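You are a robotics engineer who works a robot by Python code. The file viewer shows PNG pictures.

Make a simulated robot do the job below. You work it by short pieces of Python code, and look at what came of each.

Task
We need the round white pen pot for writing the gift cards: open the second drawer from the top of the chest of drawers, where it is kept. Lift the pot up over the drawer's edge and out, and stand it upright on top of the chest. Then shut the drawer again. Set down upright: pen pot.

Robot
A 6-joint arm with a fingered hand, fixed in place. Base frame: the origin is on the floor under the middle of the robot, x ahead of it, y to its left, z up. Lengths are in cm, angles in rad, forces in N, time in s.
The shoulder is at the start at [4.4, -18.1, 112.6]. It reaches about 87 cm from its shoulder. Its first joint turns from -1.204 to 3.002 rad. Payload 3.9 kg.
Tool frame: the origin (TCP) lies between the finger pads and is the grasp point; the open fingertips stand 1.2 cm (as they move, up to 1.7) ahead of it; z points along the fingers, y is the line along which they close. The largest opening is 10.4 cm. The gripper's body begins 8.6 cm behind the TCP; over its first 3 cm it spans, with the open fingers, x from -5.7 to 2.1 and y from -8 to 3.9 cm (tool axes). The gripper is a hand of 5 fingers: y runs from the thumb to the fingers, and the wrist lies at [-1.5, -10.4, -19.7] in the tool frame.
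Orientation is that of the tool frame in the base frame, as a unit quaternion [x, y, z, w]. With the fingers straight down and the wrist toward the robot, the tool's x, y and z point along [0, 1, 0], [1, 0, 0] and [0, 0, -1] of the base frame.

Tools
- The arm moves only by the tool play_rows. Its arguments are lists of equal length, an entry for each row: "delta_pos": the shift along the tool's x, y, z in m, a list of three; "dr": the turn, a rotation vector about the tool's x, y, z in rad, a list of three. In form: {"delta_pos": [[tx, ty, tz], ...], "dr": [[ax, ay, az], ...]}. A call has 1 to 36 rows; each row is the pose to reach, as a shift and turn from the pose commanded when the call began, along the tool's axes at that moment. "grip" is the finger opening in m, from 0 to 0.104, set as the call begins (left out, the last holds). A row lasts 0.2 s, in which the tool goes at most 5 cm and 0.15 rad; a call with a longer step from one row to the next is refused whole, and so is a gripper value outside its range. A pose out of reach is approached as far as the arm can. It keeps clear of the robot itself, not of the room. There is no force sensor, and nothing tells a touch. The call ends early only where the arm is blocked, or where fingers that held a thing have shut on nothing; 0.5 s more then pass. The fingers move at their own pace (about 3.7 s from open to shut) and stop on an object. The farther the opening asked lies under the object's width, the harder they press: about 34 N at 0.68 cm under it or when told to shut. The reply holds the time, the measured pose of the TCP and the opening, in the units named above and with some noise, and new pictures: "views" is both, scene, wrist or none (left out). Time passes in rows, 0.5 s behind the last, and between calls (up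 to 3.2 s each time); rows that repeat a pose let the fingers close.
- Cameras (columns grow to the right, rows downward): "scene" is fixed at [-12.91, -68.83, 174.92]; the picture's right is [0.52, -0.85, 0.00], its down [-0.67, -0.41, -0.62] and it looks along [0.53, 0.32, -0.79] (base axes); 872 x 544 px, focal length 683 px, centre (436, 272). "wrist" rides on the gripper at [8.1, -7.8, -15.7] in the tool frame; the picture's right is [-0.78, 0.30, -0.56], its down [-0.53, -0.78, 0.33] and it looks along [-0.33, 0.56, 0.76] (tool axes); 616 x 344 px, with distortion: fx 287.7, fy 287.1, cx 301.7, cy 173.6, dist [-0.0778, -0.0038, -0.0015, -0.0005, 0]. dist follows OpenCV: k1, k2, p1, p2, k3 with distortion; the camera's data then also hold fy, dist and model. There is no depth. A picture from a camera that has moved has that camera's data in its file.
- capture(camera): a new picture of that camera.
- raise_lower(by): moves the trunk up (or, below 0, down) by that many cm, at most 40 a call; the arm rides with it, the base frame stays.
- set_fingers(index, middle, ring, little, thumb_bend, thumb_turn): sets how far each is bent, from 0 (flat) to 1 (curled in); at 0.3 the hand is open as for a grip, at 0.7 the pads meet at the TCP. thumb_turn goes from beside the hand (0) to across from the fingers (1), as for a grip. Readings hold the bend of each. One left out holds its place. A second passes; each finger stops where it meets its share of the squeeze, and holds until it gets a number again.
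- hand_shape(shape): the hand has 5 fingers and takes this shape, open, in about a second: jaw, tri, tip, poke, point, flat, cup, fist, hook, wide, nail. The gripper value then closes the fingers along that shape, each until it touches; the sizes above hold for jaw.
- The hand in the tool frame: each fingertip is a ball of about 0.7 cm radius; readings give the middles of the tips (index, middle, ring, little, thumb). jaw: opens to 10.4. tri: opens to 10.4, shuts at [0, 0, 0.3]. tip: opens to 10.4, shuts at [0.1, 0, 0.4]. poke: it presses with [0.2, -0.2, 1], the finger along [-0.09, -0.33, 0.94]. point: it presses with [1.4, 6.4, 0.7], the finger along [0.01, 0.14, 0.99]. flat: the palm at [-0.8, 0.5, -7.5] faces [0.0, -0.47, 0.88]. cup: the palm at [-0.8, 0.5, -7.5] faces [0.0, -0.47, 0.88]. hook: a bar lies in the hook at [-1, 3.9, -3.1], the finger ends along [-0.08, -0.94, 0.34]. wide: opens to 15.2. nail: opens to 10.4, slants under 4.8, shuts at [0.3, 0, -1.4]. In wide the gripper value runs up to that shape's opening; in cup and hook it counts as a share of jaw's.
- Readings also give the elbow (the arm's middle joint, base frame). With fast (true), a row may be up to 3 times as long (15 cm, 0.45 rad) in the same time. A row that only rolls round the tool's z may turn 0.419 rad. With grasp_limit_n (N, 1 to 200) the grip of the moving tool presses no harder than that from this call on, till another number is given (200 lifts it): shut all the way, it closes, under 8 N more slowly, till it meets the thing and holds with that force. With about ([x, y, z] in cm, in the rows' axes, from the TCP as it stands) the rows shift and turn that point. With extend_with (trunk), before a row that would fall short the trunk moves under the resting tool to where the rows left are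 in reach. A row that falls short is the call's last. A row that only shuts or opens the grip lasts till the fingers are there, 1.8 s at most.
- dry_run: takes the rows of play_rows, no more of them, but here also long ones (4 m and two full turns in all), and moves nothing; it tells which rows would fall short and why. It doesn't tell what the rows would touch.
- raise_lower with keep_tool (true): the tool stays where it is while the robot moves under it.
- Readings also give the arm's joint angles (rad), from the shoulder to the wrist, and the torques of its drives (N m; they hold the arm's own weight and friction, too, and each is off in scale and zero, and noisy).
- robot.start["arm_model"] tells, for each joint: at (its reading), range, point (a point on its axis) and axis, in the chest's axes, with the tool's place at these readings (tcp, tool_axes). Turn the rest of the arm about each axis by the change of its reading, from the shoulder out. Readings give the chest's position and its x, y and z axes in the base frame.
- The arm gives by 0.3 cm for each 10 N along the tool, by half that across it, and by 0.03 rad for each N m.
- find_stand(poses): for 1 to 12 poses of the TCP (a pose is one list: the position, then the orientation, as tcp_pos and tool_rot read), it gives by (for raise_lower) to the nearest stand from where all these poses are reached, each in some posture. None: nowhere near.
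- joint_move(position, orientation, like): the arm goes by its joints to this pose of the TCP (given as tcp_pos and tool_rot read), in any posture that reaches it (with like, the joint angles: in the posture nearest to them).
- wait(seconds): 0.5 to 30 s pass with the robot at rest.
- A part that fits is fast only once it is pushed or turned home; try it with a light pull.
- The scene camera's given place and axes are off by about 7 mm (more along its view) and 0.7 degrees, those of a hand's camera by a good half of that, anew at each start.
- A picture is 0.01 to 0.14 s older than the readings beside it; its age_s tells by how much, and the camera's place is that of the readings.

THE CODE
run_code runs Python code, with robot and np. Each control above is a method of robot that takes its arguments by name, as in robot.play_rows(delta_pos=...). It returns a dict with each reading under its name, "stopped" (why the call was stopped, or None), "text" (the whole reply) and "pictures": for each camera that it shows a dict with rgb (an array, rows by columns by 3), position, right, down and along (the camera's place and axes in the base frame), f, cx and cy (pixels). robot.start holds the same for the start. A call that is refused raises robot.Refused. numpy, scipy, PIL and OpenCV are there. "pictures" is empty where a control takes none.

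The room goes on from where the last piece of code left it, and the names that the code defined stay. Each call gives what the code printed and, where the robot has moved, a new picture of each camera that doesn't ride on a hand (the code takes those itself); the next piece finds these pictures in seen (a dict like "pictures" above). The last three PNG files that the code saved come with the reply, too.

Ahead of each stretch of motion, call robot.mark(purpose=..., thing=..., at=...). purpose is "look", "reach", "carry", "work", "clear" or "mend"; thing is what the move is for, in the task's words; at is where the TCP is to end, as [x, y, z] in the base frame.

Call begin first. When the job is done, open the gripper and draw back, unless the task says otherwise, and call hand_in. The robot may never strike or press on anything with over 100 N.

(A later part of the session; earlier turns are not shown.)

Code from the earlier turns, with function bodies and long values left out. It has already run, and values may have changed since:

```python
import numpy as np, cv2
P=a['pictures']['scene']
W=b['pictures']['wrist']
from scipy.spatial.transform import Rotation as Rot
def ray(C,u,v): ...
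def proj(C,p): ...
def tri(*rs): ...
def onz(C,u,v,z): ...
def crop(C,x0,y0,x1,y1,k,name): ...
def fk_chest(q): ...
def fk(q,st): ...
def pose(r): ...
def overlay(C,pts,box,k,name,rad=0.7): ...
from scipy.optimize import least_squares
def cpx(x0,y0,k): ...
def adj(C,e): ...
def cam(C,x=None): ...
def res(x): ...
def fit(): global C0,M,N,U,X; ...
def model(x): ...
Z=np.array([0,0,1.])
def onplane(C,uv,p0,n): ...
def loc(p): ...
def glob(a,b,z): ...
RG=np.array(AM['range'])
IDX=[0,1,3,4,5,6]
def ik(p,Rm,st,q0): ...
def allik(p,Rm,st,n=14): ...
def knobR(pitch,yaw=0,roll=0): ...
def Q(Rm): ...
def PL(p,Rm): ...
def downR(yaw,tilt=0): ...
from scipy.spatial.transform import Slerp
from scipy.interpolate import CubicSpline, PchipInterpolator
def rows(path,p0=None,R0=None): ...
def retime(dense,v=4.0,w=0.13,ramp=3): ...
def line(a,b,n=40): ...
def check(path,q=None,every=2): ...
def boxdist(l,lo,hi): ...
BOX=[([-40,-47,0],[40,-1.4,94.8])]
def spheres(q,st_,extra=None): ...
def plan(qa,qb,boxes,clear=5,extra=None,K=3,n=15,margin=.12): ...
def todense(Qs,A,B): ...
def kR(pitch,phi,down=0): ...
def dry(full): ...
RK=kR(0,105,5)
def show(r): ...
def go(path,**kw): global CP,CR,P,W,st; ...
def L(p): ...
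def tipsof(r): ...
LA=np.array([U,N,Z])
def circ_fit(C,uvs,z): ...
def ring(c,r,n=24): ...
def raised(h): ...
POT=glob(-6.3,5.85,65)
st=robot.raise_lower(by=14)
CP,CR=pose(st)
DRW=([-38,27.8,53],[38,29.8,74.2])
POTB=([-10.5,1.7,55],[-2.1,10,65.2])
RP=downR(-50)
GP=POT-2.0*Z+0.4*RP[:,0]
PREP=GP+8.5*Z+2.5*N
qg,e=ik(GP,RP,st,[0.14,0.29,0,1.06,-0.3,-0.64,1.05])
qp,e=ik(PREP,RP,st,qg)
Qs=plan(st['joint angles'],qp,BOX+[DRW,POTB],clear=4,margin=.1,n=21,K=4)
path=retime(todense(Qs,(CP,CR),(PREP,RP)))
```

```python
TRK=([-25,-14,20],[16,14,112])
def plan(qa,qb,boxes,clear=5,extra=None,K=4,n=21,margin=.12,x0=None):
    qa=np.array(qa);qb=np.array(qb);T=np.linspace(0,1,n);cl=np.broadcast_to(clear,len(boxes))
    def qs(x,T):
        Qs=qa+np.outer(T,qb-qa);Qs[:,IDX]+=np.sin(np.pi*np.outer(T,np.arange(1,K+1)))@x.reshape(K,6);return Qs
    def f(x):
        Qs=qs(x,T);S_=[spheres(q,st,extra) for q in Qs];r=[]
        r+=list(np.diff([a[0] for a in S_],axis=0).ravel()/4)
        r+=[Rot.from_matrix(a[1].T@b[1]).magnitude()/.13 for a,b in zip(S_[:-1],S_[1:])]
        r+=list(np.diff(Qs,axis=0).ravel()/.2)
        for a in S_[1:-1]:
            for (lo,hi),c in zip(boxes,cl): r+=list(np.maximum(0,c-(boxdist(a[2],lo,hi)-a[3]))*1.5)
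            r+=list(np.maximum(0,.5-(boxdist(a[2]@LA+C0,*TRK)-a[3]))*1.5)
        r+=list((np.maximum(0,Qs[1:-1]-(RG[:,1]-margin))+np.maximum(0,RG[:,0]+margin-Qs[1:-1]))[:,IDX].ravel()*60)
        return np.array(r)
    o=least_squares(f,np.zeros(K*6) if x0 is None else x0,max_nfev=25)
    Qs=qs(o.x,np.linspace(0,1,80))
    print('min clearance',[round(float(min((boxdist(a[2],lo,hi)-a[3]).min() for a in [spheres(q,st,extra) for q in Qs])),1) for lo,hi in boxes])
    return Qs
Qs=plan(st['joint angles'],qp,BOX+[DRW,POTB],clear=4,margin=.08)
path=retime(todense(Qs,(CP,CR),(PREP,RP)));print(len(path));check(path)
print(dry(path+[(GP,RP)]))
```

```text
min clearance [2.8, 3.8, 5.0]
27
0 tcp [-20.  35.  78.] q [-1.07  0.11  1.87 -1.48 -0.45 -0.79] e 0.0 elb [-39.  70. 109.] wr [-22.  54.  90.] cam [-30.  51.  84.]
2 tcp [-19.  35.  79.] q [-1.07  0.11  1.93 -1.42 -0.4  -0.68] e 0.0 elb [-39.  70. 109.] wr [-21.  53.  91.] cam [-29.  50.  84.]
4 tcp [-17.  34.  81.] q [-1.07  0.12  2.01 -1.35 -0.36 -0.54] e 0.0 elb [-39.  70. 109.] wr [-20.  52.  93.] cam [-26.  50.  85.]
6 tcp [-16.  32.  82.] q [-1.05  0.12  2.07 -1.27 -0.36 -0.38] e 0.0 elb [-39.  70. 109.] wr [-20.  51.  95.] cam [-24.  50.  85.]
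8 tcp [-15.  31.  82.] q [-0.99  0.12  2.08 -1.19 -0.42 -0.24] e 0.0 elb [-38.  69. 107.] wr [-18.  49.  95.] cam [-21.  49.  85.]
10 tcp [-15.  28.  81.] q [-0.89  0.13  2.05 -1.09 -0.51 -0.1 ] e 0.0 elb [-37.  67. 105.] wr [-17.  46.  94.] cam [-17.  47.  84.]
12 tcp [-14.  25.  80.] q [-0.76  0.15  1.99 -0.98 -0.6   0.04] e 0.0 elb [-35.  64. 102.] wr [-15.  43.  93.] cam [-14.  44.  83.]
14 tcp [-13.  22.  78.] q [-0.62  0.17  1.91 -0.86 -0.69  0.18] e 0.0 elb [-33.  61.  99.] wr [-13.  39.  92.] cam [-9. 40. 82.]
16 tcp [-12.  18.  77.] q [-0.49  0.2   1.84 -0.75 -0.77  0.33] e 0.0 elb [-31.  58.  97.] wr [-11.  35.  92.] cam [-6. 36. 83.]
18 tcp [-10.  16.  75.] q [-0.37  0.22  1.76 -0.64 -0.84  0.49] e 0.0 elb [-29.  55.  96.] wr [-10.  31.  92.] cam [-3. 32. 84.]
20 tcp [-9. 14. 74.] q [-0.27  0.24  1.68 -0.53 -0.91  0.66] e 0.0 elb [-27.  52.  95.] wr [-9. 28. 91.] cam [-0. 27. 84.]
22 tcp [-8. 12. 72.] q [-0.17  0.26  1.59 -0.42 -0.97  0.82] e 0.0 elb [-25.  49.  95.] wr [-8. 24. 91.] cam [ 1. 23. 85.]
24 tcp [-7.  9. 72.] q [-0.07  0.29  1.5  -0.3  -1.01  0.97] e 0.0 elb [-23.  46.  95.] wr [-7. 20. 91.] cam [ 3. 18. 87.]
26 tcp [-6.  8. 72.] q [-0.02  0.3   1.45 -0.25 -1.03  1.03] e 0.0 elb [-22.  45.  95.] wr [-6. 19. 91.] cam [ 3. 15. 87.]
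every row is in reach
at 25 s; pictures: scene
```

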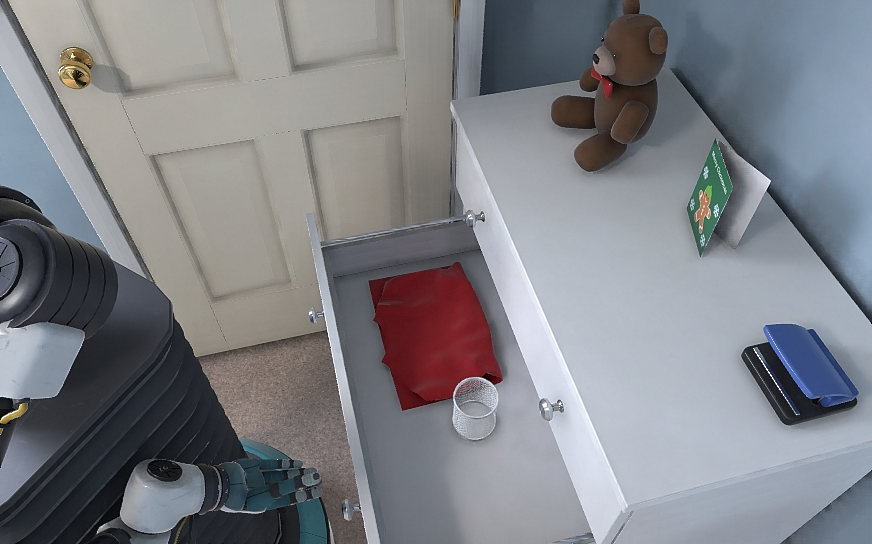

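```python
r=go(path,grip=0.104);W4,P4=W,P
overlay(cam(W),ring(POT,4.13)+ring(POT-9.2*Z,4.13),(150,110,400,344),4,'w.png',rad=.06)
overlay(cam(P),[],(380,260,580,460),5,'a.png')
```

```text
stopped None
time 32.6
tcp_pos [40.6, -42.04, 71.38]
opening 9.7
bend [0.31, 0.3, 0.3, 0.31, 0.34, 0.97]
fingertips [[0.58, 5.74, 0.27], [-1.14, 5.9, 0.44], [-2.8, 6.07, 0.02], [-4.34, 5.57, -1.94], [-0.03, -5.84, 0.22]]
joint angles [-0.028, 0.293, 0.0, 1.471, -0.26, -1.042, 1.033]
joint torques [7.81, 5.71, 0.37, 5.73, -1.36, 0.35, -0.04]
chest position [-2.51, -0.41, 127.11]
local [-6.021  8.336 71.38 ] err [-0.12   0.021 -0.12 ] [ 0.    -0.006  0.002]
at 33 s; pictures: scene, w.png, a.png
```

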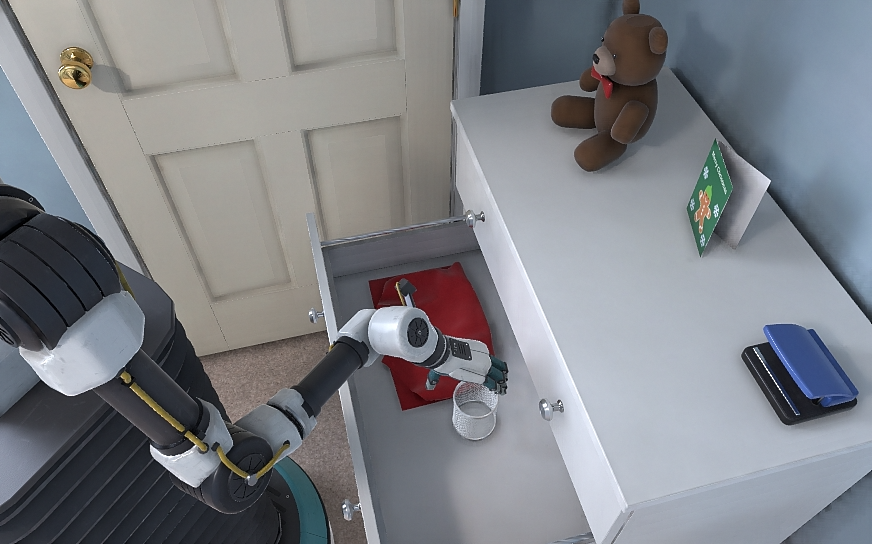

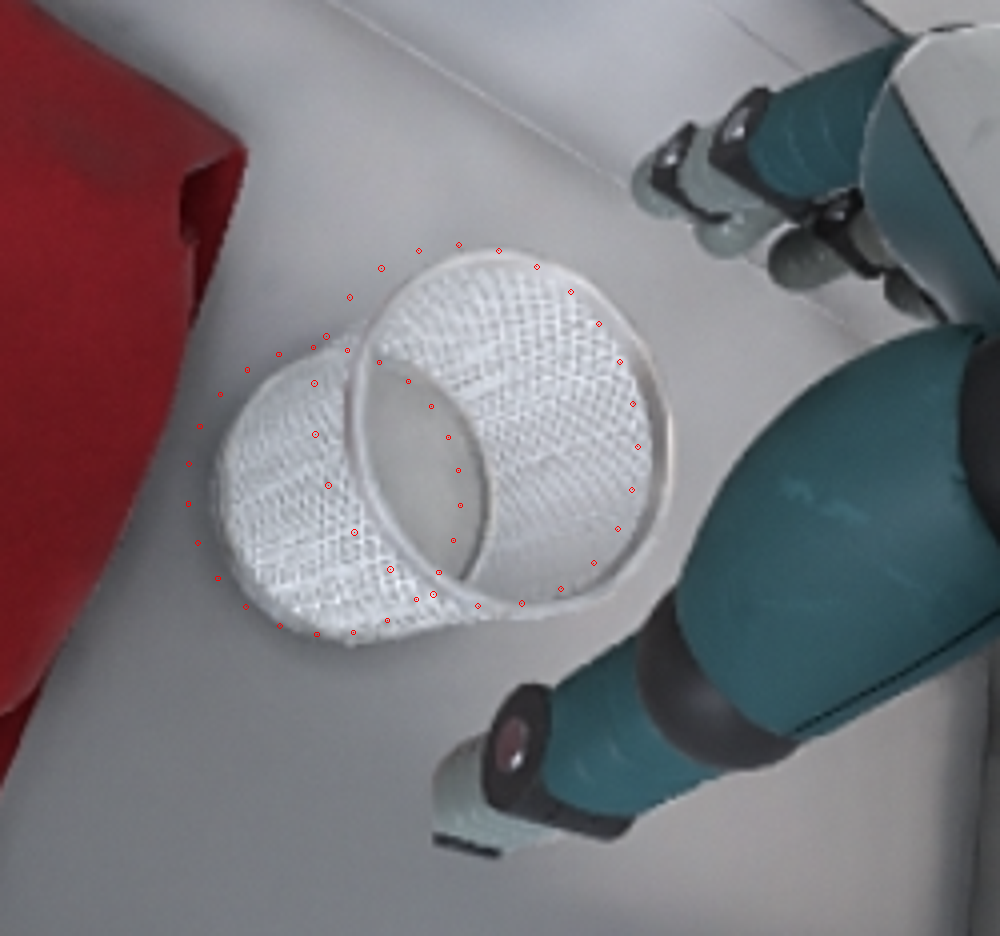

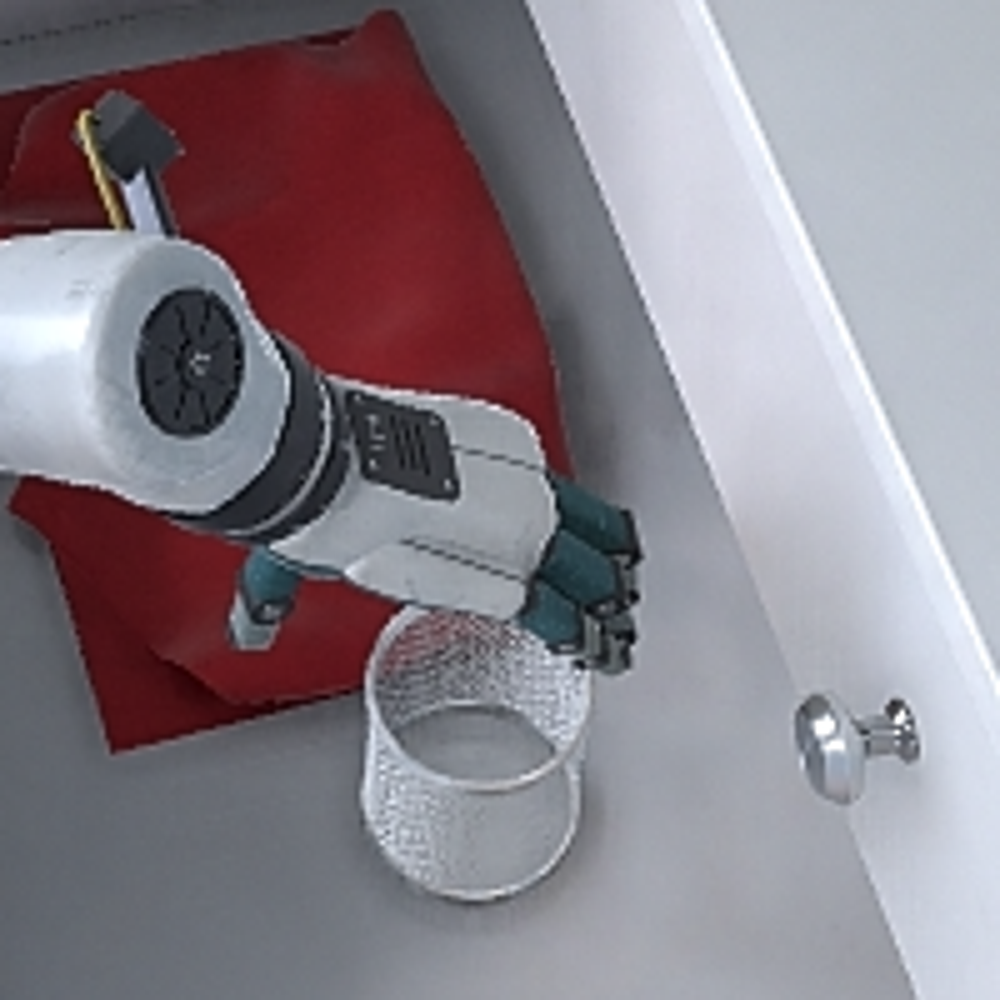

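```python
w4=cpx(150,110,4);s5=cpx(380,260,5)
rimw=[w4(*a) for a in [(346,410),(362,340),(410,275),(495,247),(590,280),(650,355),(675,445),(660,535),(610,595),(530,618),(440,590),(375,515)]]
botw=[w4(*a) for a in [(330,347),(270,370),(228,420),(211,490),(228,565),(280,622),(350,646)]]
rims=[s5(*a) for a in [(364,680),(378,632),(385,745),(430,782),(490,795),(550,777),(585,735)]]
bots=[s5(*a) for a in [(360,805),(380,855),(425,890),(480,902),(540,885),(575,840)]]
def f(x):
    r=[]
    for C,uvs,z in((W4,rimw,x[2]),(P4,rims,x[2]),(W4,botw,x[3]),(P4,bots,x[3])):
        r+=[np.linalg.norm(loc(onz(cam(C),*uv,z))[:2]-x[:2])-x[4] for uv in uvs]
    return r
o=least_squares(f,[-6.5,6,65.5,56.5,4.1]);print(o.x,np.round(o.fun,2))
PF=o.x
```

```text
[-6.784  6.027 65.885 56.993  4.194] [-0.03 -0.07 -0.04 -0.02  0.02 -0.04 -0.01  0.02 -0.02 -0.09 -0.08 -0.1
  0.05  0.1   0.05  0.08  0.09  0.04 -0.13  0.05  0.06  0.04  0.03  0.04
 -0.01 -0.02  0.02 -0.02 -0.06 -0.02  0.07 -0.  ]
at 33 s; pictures: none, as the robot has not moved
```

```python
def bez(ps,Ra,Rb=None,n=60):
    from math import comb
    Rb=Ra if Rb is None else Rb;k=len(ps)-1;sl=Slerp([0,1],Rot.from_matrix([Ra,Rb]))
    return [(sum(comb(k,i)*t**i*(1-t)**(k-i)*ps[i] for i in range(k+1)),sl(t).as_matrix()) for t in np.linspace(0,1,n)]
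POT=glob(PF[0],PF[1],PF[2]);GP=POT-2.1*Z+0.4*RP[:,0]
CP=pose(st)[0]
path=retime(bez([CP,GP+6.5*Z,GP+5*Z,GP],RP),v=2.0,ramp=2.5);print([loc(p) for p,_ in path])
r=go(path);W5=W
overlay(cam(W),ring(POT,4.19)+ring(POT-8.9*Z,4.19),(180,110,430,344),4,'w.png',rad=.06)
overlay(cam(P),[],(400,300,560,460),6,'a.png')
```

```text
[array([-6.088,  7.909, 71.16 ]), array([-6.23 ,  6.99 , 70.444]), array([-6.345,  6.25 , 68.902]), array([-6.378,  6.041, 67.183]), array([-6.385,  5.996, 65.45 ]), array([-6.385,  5.992, 64.27 ]), array([-6.385,  5.992, 63.785])]
stopped None
time 36.5
tcp_pos [42.14, -43.78, 63.7]
opening 9.7
bend [0.31, 0.3, 0.3, 0.31, 0.34, 0.97]
fingertips [[0.58, 5.74, 0.27], [-1.14, 5.9, 0.44], [-2.8, 6.07, 0.02], [-4.34, 5.57, -1.94], [-0.03, -5.84, 0.22]]
joint angles [0.113, 0.264, 0.0, 1.031, -0.351, -0.744, 1.115]
joint torques [8.78, 6.16, 0.36, 5.41, -1.13, 0.33, -0.01]
chest position [-2.49, -0.41, 127.11]
local [-6.162  6.017 63.7  ] err [ 0.223  0.025 -0.085] [ 0.002 -0.006  0.   ]
at 36 s; pictures: scene, w.png, a.png
```

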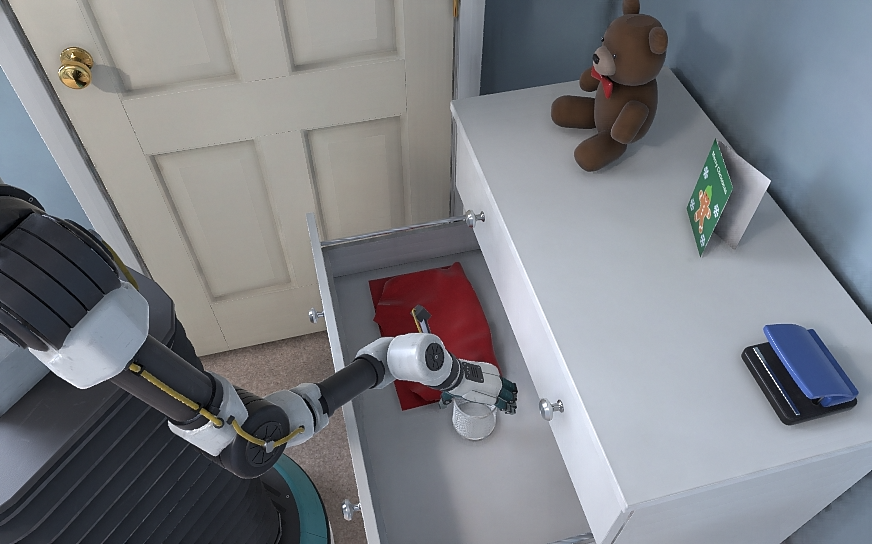

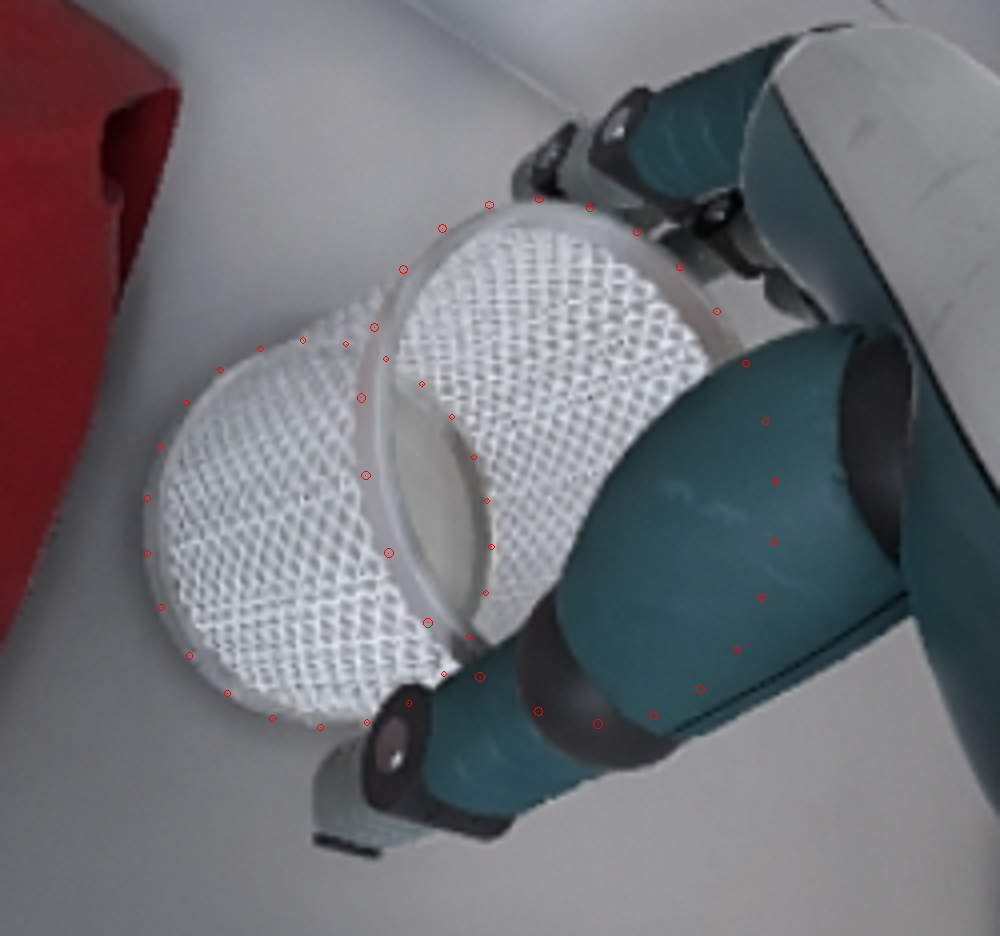

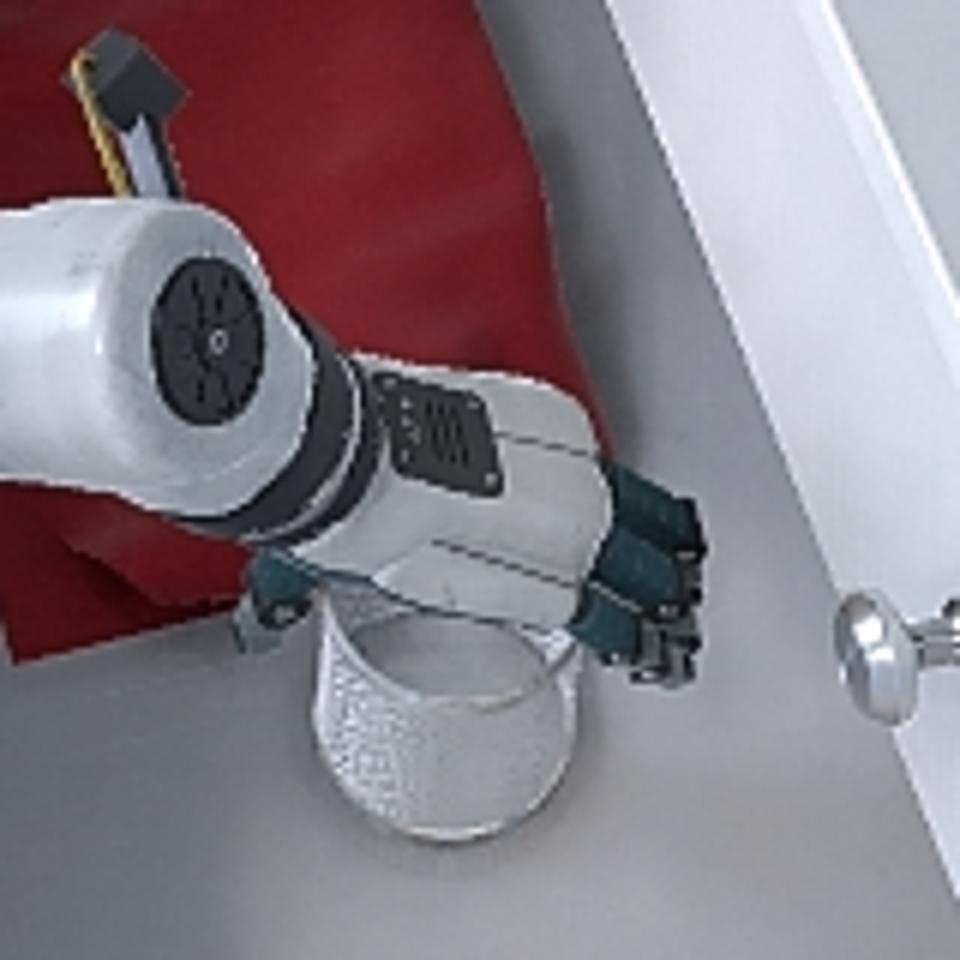

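```python
r=go([(CP-0.15*U,CR)]*4,grip=0.068,grasp_limit_n=14);W6=W;stg=st
overlay(cam(W),ring(POT,4.19)+ring(POT-8.9*Z,4.19),(180,110,430,344),4,'w.png',rad=.06)
overlay(cam(P),[],(400,300,560,460),6,'a.png')
```

```text
stopped None
time 39.7
tcp_pos [41.97, -43.91, 63.68]
opening 7.85
bend [0.4, 0.39, 0.42, 0.43, 0.42, 0.99]
fingertips [[0.54, 4.63, 0.45], [-1.11, 4.63, 0.42], [-2.87, 4.37, -0.02], [-4.28, 4.48, -1.28], [0.08, -3.98, 0.42]]
joint angles [0.108, 0.265, 0.0, 1.037, -0.347, -0.744, 1.114]
joint torques [9.26, 6.91, 0.34, 5.37, -1.24, 0.52, 0.03]
chest position [-2.48, -0.41, 127.11]
local [-6.375  6.045 63.68 ] err [ 0.161  0.053 -0.105] [ 0.005 -0.007  0.   ]
at 40 s; pictures: scene, w.png, a.png
```

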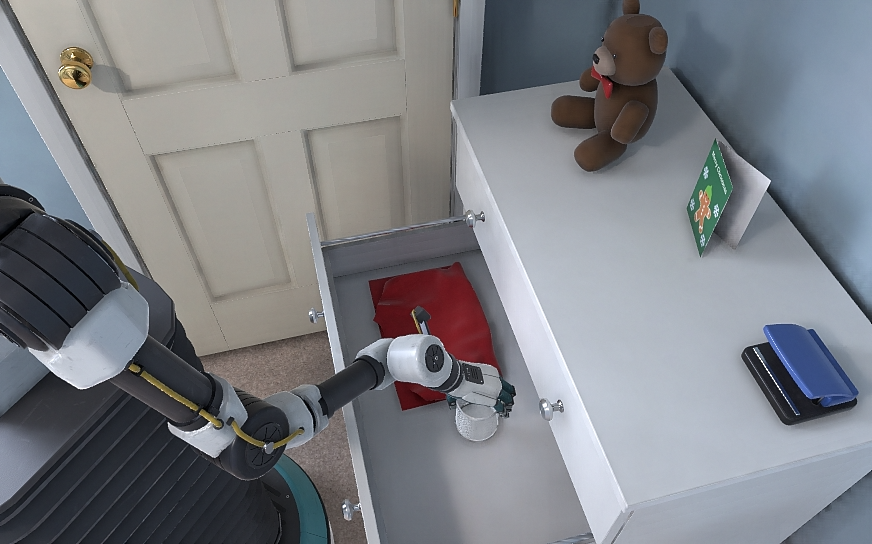

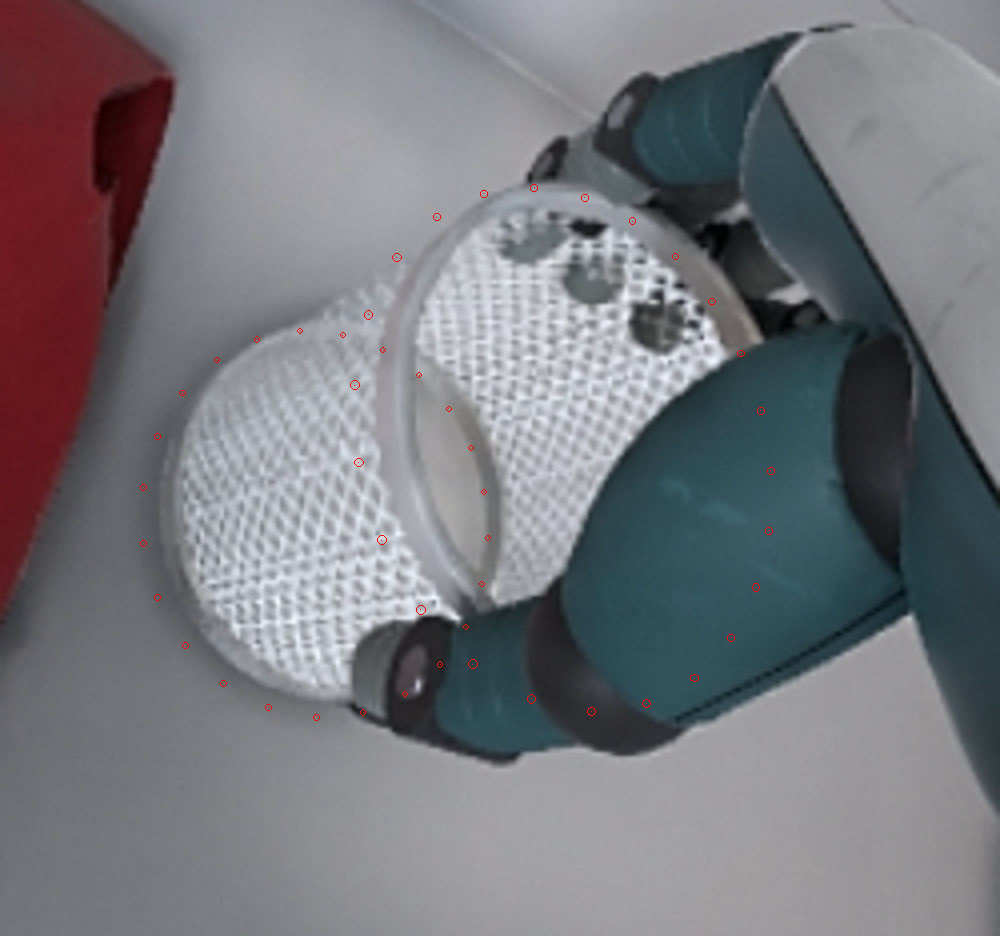

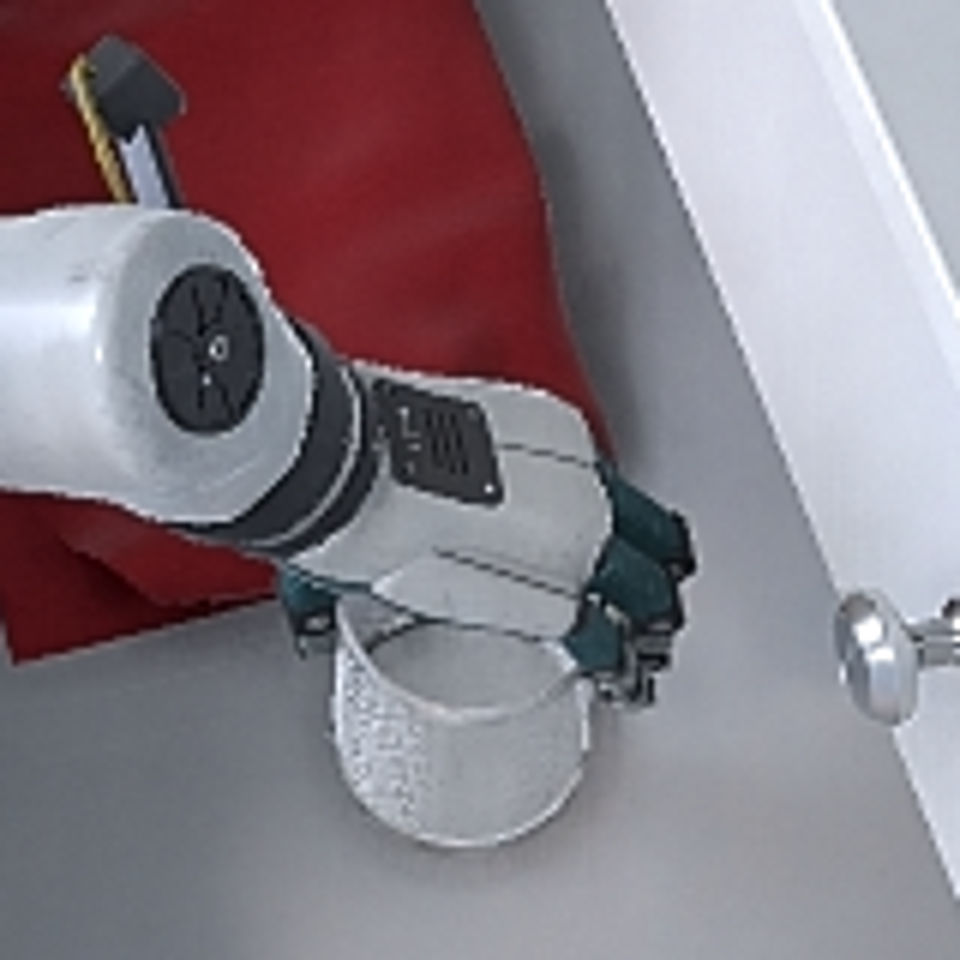

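```python
CP=pose(st)[0]
PLACE=glob(-1.5,-14,101.8)
def spline(ps,Rs=None,n=160):
    ps=np.array(ps);t=np.r_[0,np.cumsum(np.linalg.norm(np.diff(ps,axis=0),axis=1))];f=PchipInterpolator(t,ps)
    sl=Slerp(t,Rot.from_matrix(Rs))
    return [(f(x),sl(x).as_matrix()) for x in np.linspace(0,t[-1],n)]
wp=[CP,CP+4*Z+0.7*N,glob(-5,8.3,77),glob(-2,8.3,96),glob(-1.5,6,104.5),glob(-1.5,-1,107.3),glob(-1.5,-10,106.6),PLACE+1.8*Z]
path=retime(spline(wp,[RP]*len(wp)),v=3.3,ramp=4);print(len(path));check(path,every=1);print(dry(path+[(PLACE,RP)]))
```

```text
23
0 tcp [-6.  6. 64.] q [ 0.11  0.27  1.04 -0.34 -0.74  1.11] e 0.0 elb [-19.  43.  96.] wr [-7. 17. 84.] cam [ 2. 13. 80.]
1 tcp [-6.  6. 66.] q [ 0.08  0.28  1.13 -0.31 -0.8   1.09] e 0.0 elb [-20.  43.  96.] wr [-7. 17. 85.] cam [ 2. 13. 81.]
2 tcp [-6.  7. 68.] q [ 0.04  0.29  1.25 -0.28 -0.88  1.06] e 0.0 elb [-21.  44.  96.] wr [-7. 17. 88.] cam [ 2. 14. 83.]
3 tcp [-6.  7. 71.] q [ 0.01  0.3   1.4  -0.24 -0.99  1.03] e 0.0 elb [-22.  44.  96.] wr [-7. 18. 90.] cam [ 3. 14. 86.]
4 tcp [-5.  8. 74.] q [-0.02  0.31  1.53 -0.22 -1.1   1.01] e 0.0 elb [-23.  44.  96.] wr [-6. 18. 94.] cam [ 3. 15. 90.]
5 tcp [-5.  8. 77.] q [-0.03  0.33  1.65 -0.2  -1.21  0.99] e 0.0 elb [-23.  44.  96.] wr [-6. 19. 97.] cam [ 4. 15. 93.]
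6 tcp [-5.  9. 80.] q [-0.02  0.34  1.75 -0.18 -1.32  0.97] e 0.0 elb [-23.  44.  96.] wr [ -5.  19. 100.] cam [ 4. 16. 96.]
7 tcp [-4.  9. 84.] q [ 0.    0.35  1.84 -0.16 -1.42  0.94] e 0.0 elb [-23.  43.  96.] wr [ -5.  19. 103.] cam [ 5. 16. 99.]
8 tcp [-3.  9. 87.] q [ 0.04  0.37  1.91 -0.14 -1.52  0.92] e 0.0 elb [-23.  42.  96.] wr [ -4.  19. 107.] cam [  5.  16. 103.]
9 tcp [-3.  9. 90.] q [ 0.09  0.37  1.96 -0.13 -1.62  0.89] e 0.0 elb [-22.  41.  97.] wr [ -3.  19. 110.] cam [  6.  16. 106.]
10 tcp [-2.  9. 93.] q [ 0.16  0.38  2.   -0.11 -1.72  0.86] e 0.0 elb [-21.  39.  97.] wr [ -3.  19. 113.] cam [  6.  16. 109.]
11 tcp [-2.  8. 97.] q [ 0.23  0.39  2.03 -0.1  -1.81  0.83] e 0.0 elb [-19.  37.  98.] wr [ -3.  19. 116.] cam [  7.  15. 112.]
12 tcp [ -2.   8. 100.] q [ 0.31  0.41  2.04 -0.07 -1.9   0.8 ] e 0.0 elb [-18.  35.  99.] wr [ -2.  18. 120.] cam [  7.  15. 115.]
13 tcp [ -2.   7. 103.] q [ 0.4   0.44  2.04 -0.05 -1.97  0.77] e 0.0 elb [-17.  33. 100.] wr [ -2.  17. 123.] cam [  7.  14. 119.]
14 tcp [ -1.   5. 105.] q [ 0.49  0.46  1.97 -0.02 -1.99  0.74] e 0.0 elb [-16.  31. 102.] wr [ -2.  15. 125.] cam [  7.  12. 121.]
15 tcp [ -1.   2. 107.] q [ 0.57  0.49  1.87  0.01 -1.96  0.72] e 0.0 elb [-15.  29. 104.] wr [ -2.  12. 127.] cam [  7.   9. 123.]
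16 tcp [ -2.  -1. 107.] q [ 0.65  0.51  1.74  0.02 -1.89  0.68] e 0.0 elb [-14.  28. 105.] wr [ -2.   9. 127.] cam [  7.   6. 123.]
17 tcp [ -2.  -5. 107.] q [ 0.71  0.51  1.59  0.02 -1.8   0.65] e 0.0 elb [-14.  27. 107.] wr [ -2.   6. 127.] cam [  7.   2. 123.]
18 tcp [ -2.  -8. 107.] q [ 0.79  0.51  1.42  0.01 -1.71  0.61] e 0.0 elb [-12.  26. 109.] wr [ -2.   3. 127.] cam [  7.  -1. 123.]
19 tcp [ -2. -11. 106.] q [ 0.87  0.5   1.25 -0.01 -1.6   0.57] e 0.0 elb [-11.  25. 110.] wr [ -2.  -0. 126.] cam [  7.  -4. 122.]
20 tcp [ -2. -13. 105.] q [ 0.91  0.5   1.13 -0.02 -1.52  0.56] e 0.0 elb [-11.  24. 111.] wr [ -2.  -2. 125.] cam [  7.  -6. 121.]
21 tcp [ -2. -14. 104.] q [ 0.93  0.49  1.06 -0.03 -1.46  0.55] e 0.0 elb [-10.  24. 112.] wr [ -2.  -3. 124.] cam [  7.  -7. 120.]
22 tcp [ -1. -14. 104.] q [ 0.94  0.49  1.03 -0.03 -1.44  0.55] e 0.0 elb [-10.  24. 112.] wr [ -2.  -3. 123.] cam [  7.  -7. 119.]
every row is in reach
at 40 s; pictures: scene
```

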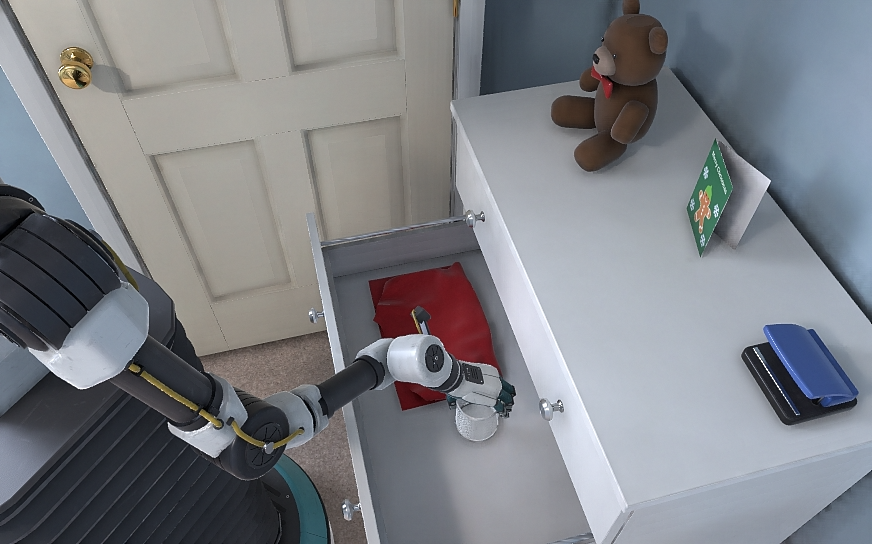

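```python
RT=downR(-38)
path=retime(spline(wp,[RP,RP,downR(-46),RT,RT,RT,RT,RT]),v=3.3,ramp=4);print(len(path));check(path,every=1);print(dry(path+[(PLACE,RT)]))
```

```text
23
0 tcp [-6.  6. 64.] q [ 0.11  0.27  1.04 -0.34 -0.74  1.11] e 0.0 elb [-19.  43.  96.] wr [-7. 17. 84.] cam [ 2. 13. 80.]
1 tcp [-6.  6. 66.] q [ 0.08  0.28  1.13 -0.31 -0.8   1.09] e 0.0 elb [-20.  43.  96.] wr [-7. 17. 85.] cam [ 2. 13. 81.]
2 tcp [-6.  7. 68.] q [ 0.04  0.29  1.25 -0.28 -0.88  1.06] e 0.0 elb [-21.  44.  96.] wr [-7. 17. 88.] cam [ 2. 14. 83.]
3 tcp [-6.  7. 71.] q [ 0.    0.31  1.4  -0.23 -0.98  1.01] e 0.0 elb [-22.  44.  96.] wr [-7. 18. 90.] cam [ 3. 15. 86.]
4 tcp [-5.  8. 74.] q [-0.03  0.32  1.54 -0.19 -1.08  0.97] e 0.0 elb [-23.  44.  96.] wr [-7. 18. 94.] cam [ 3. 15. 90.]
5 tcp [-5.  8. 77.] q [-0.04  0.35  1.66 -0.16 -1.18  0.93] e 0.0 elb [-24.  44.  96.] wr [-6. 19. 97.] cam [ 3. 16. 93.]
6 tcp [-5.  9. 80.] q [-0.04  0.37  1.77 -0.12 -1.27  0.9 ] e 0.0 elb [-25.  44.  96.] wr [ -6.  19. 100.] cam [ 3. 16. 96.]
7 tcp [-4.  9. 84.] q [-0.03  0.4   1.86 -0.08 -1.36  0.87] e 0.0 elb [-25.  43.  97.] wr [ -6.  19. 103.] cam [ 4. 17. 99.]
8 tcp [-3.  9. 87.] q [-0.    0.43  1.94 -0.04 -1.46  0.84] e 0.0 elb [-25.  42.  97.] wr [ -6.  19. 107.] cam [  4.  17. 103.]
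9 tcp [-3.  9. 90.] q [ 0.04  0.46  2.    0.01 -1.55  0.81] e 0.0 elb [-25.  40.  98.] wr [ -5.  19. 110.] cam [  5.  17. 106.]
10 tcp [-2.  9. 93.] q [ 0.09  0.49  2.05  0.05 -1.64  0.79] e 0.0 elb [-24.  38.  98.] wr [ -5.  19. 113.] cam [  5.  17. 109.]
11 tcp [-2.  8. 97.] q [ 0.16  0.52  2.09  0.11 -1.72  0.77] e 0.0 elb [-23.  36.  99.] wr [ -5.  18. 116.] cam [  5.  17. 112.]
12 tcp [ -2.   8. 100.] q [ 0.24  0.55  2.11  0.15 -1.81  0.76] e 0.0 elb [-23.  34. 100.] wr [ -5.  18. 120.] cam [  5.  16. 115.]
13 tcp [ -2.   7. 103.] q [ 0.33  0.57  2.1   0.19 -1.88  0.74] e 0.0 elb [-22.  32. 102.] wr [ -4.  17. 123.] cam [  5.  16. 119.]
14 tcp [ -1.   5. 105.] q [ 0.43  0.59  2.04  0.22 -1.91  0.7 ] e 0.0 elb [-20.  30. 103.] wr [ -4.  15. 125.] cam [  6.  14. 121.]
15 tcp [ -1.   2. 107.] q [ 0.52  0.6   1.93  0.23 -1.88  0.65] e 0.0 elb [-19.  29. 105.] wr [ -4.  12. 127.] cam [  6.  11. 123.]
16 tcp [ -2.  -1. 107.] q [ 0.59  0.6   1.79  0.23 -1.82  0.59] e 0.0 elb [-18.  27. 106.] wr [ -4.   9. 127.] cam [  6.   7. 123.]
17 tcp [ -2.  -5. 107.] q [ 0.67  0.59  1.64  0.21 -1.75  0.53] e 0.0 elb [-16.  26. 107.] wr [ -4.   6. 127.] cam [  6.   4. 123.]
18 tcp [ -2.  -8. 107.] q [ 0.75  0.58  1.48  0.19 -1.66  0.47] e 0.0 elb [-15.  25. 109.] wr [ -4.   2. 127.] cam [  6.   1. 123.]
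19 tcp [ -2. -11. 106.] q [ 0.84  0.56  1.3   0.16 -1.57  0.41] e 0.0 elb [-13.  25. 110.] wr [ -4.  -1. 126.] cam [  6.  -2. 122.]
20 tcp [ -2. -13. 105.] q [ 0.88  0.55  1.18  0.15 -1.49  0.38] e 0.0 elb [-13.  24. 111.] wr [ -4.  -2. 125.] cam [  6.  -4. 121.]
21 tcp [ -2. -14. 104.] q [ 0.9   0.54  1.11  0.14 -1.43  0.36] e 0.0 elb [-12.  24. 111.] wr [ -4.  -3. 124.] cam [  6.  -5. 120.]
22 tcp [ -1. -14. 104.] q [ 0.91  0.54  1.08  0.13 -1.41  0.36] e 0.0 elb [-12.  24. 112.] wr [ -4.  -4. 123.] cam [  6.  -5. 119.]
every row is in reach
at 40 s; pictures: scene
```

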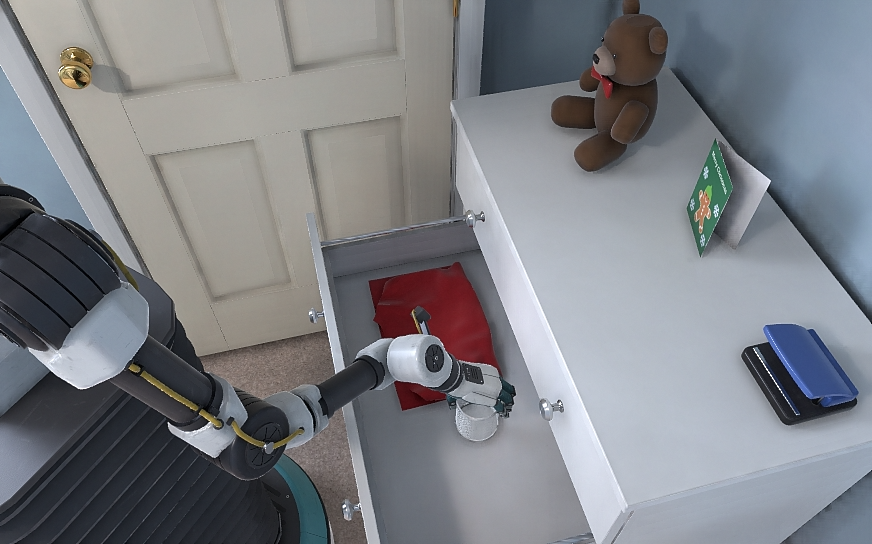

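```python
robot.mark(purpose='carry',thing='pen pot',at=L(PLACE))
r=go(path);W7,P7=W,P
overlay(cam(W),[],(180,110,430,344),4,'w.png',rad=.06)
overlay(cam(P),[],(530,160,690,320),6,'a.png')
```

```text
stopped None
time 45.4
tcp_pos [59.64, -54.89, 103.41]
opening 7.35
bend [0.4, 0.39, 0.43, 0.44, 0.44, 1.0]
fingertips [[0.56, 4.49, 0.37], [-1.11, 4.63, 0.42], [-2.66, 4.32, -0.05], [-4.32, 4.43, -1.31], [-0.03, -4.03, 0.29]]
joint angles [0.904, 0.538, 0.0, 1.101, 0.129, -1.428, 0.358]
joint torques [17.23, 7.84, 0.4, 6.61, -1.04, 0.75, 0.0]
chest position [-2.3, -0.46, 127.05]
local [ -1.641 -14.213 103.41 ] err [-0.141 -0.213 -0.19 ] [ 0.005 -0.002 -0.001]
at 45 s; pictures: scene, w.png, a.png
```

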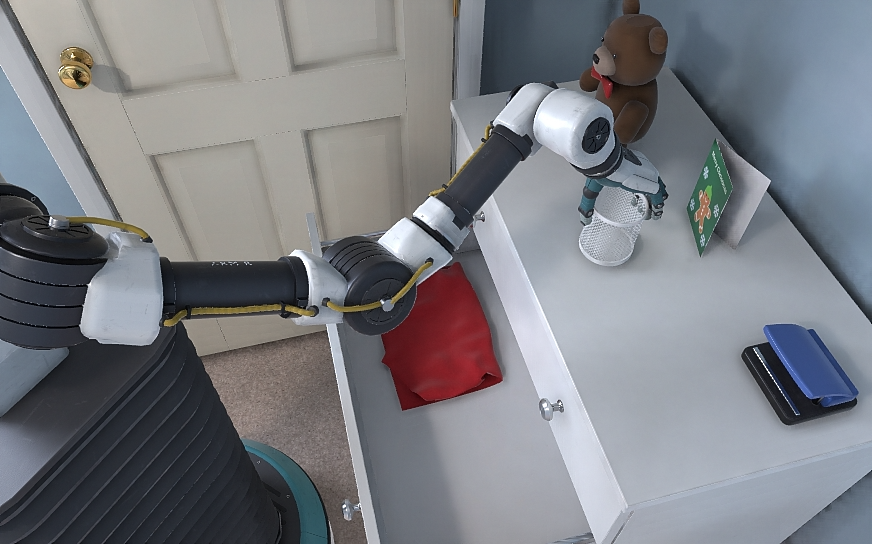

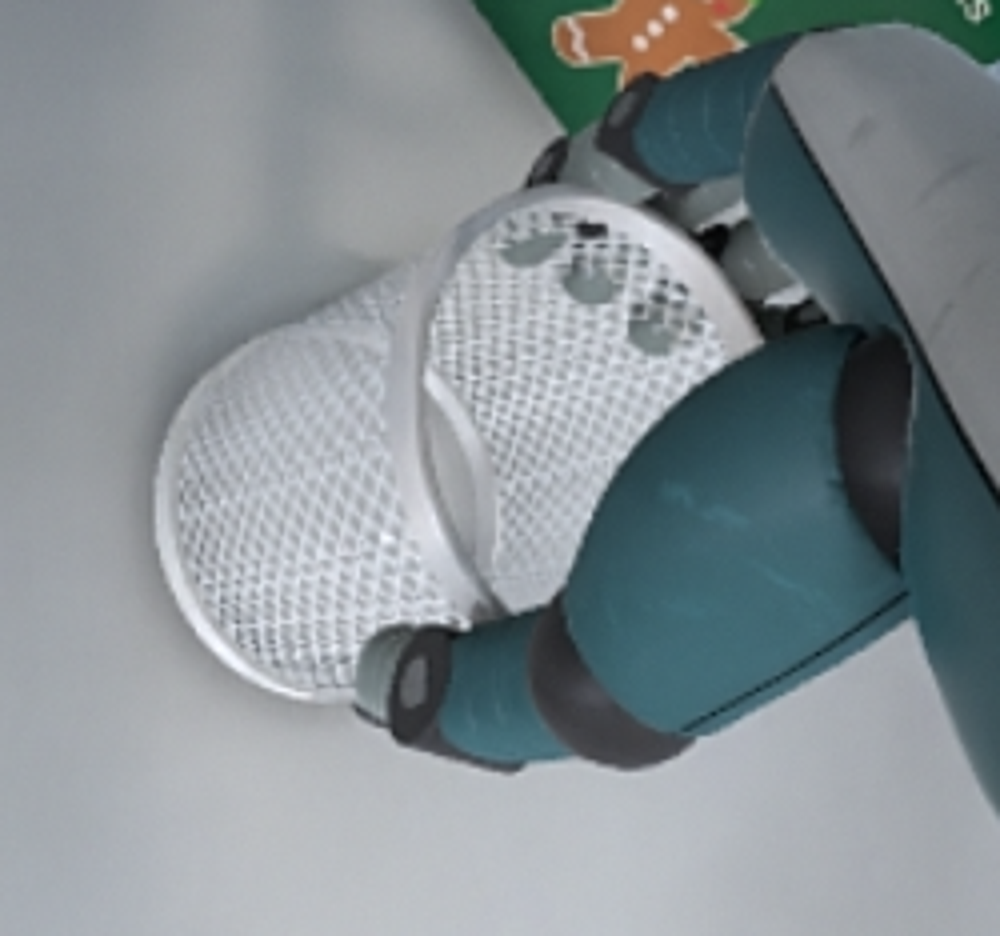

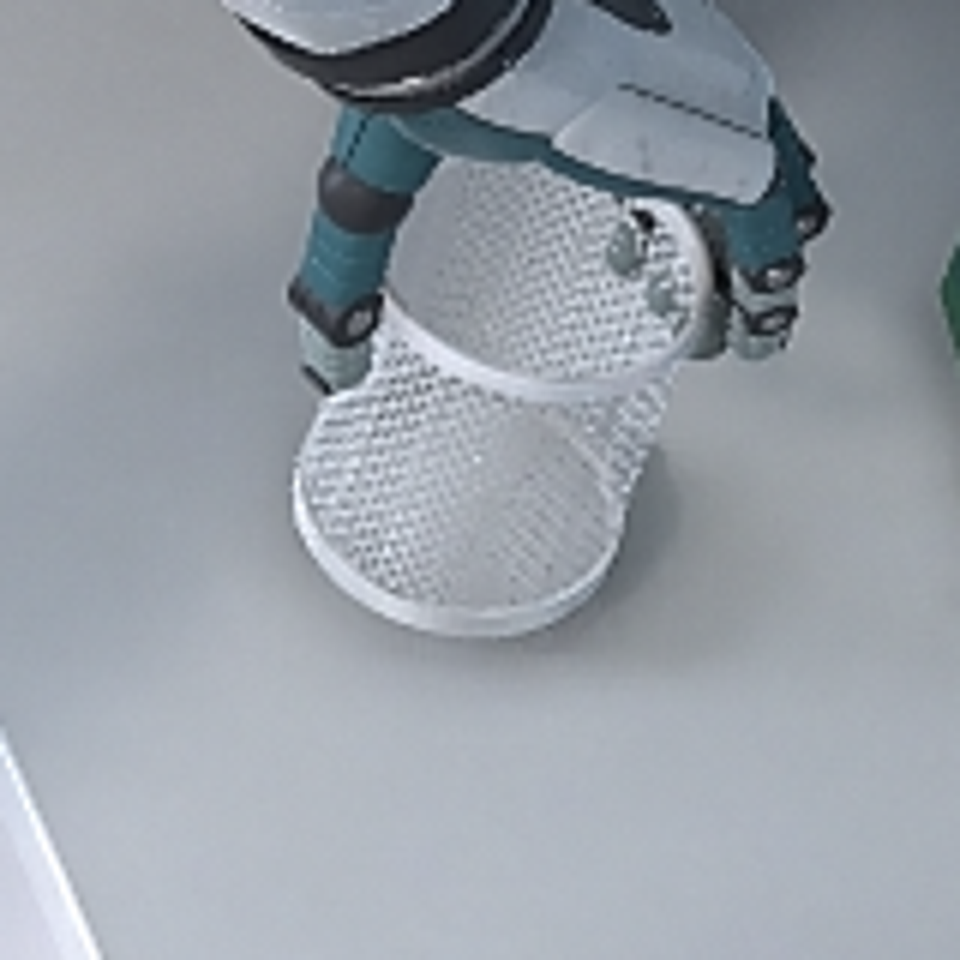

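```python
w7=cpx(180,110,4);s6=cpx(530,160,6)
sets=[(W7,[w7(*a) for a in [(545,184),(620,200),(690,250),(750,325),(470,218),(425,285),(407,370),(413,460),(445,550)]],1),
(W7,[w7(*a) for a in [(240,345),(190,395),(160,460),(156,530),(178,600),(230,665),(310,702)]],0),
(P7,[s6(*a) for a in [(395,305),(450,358),(510,384),(570,391),(640,375),(695,328),(712,275),(695,220)]],1),
(P7,[s6(*a) for a in [(294,500),(312,555),(370,610),(470,638),(560,617),(610,565),(625,520)]],0)]
def f(x):
    a=np.array([x[3],x[4],1.]);a/=np.linalg.norm(a);r=[]
    for C,uvs,k in sets:
        c=x[:3]+a*x[5]*k
        r+=[np.linalg.norm(onplane(cam(C),uv,c,a)-c)-x[6] for uv in uvs]
    return r+[(x[5]-8.9)*.5]
o=least_squares(f,[*glob(-2,-14.5,96.7),0,0,8.9,4.19]);print(loc(o.x[:3]),o.x[3:],np.round(o.fun,2))
ax=np.array([o.x[3],o.x[4],1.]);ax/=np.linalg.norm(ax);print('axis in tool',CR.T@ax,np.degrees(np.arccos(ax[2])));BC=o.x[:3]
```

```text
[ -1.98  -14.573  96.271] [-0.023 -0.028  9.413  4.117] [ 0.08 -0.01 -0.08  0.03  0.05 -0.   -0.05 -0.07 -0.09  0.07 -0.    0.02
  0.02 -0.02 -0.03  0.02 -0.13  0.01  0.07  0.05 -0.07 -0.17 -0.09  0.
 -0.    0.07  0.13  0.07 -0.03 -0.03  0.19  0.26]
axis in tool [-0.036 -0.001 -0.999] 2.0903162110688887
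at 45 s; pictures: none, as the robot has not moved
```

```python
CP=pose(st)[0]
dR=Rot.from_rotvec(np.cross(ax,Z)*1.1).as_matrix();RT2=dR@CR
T=CP-1.6*Z
r=go(retime(line((CP,CR),(T,RT2)),v=0.6,ramp=2))
overlay(cam(W),[],(180,110,430,344),4,'w.png',rad=.06)
overlay(cam(P),[],(530,160,690,320),6,'a.png')
```

```text
stopped None
time 46.7
tcp_pos [59.59, -54.82, 102.31]
opening 7.3
bend [0.4, 0.4, 0.43, 0.44, 0.44, 0.99]
fingertips [[0.56, 4.56, 0.41], [-1.11, 4.63, 0.42], [-2.8, 4.24, 0.02], [-4.32, 4.43, -1.31], [0.09, -3.99, 0.29]]
joint angles [0.897, 0.518, 0.0, 1.073, 0.08, -1.407, 0.349]
joint torques [15.59, 5.42, 0.4, 4.7, -0.74, 0.46, -0.05]
chest position [-2.28, -0.36, 127.03]
local [ -1.627 -14.128 102.31 ] err [0.014 0.085 0.5  ] [ 0.004 -0.002 -0.002]
at 47 s; pictures: scene, w.png, a.png
```

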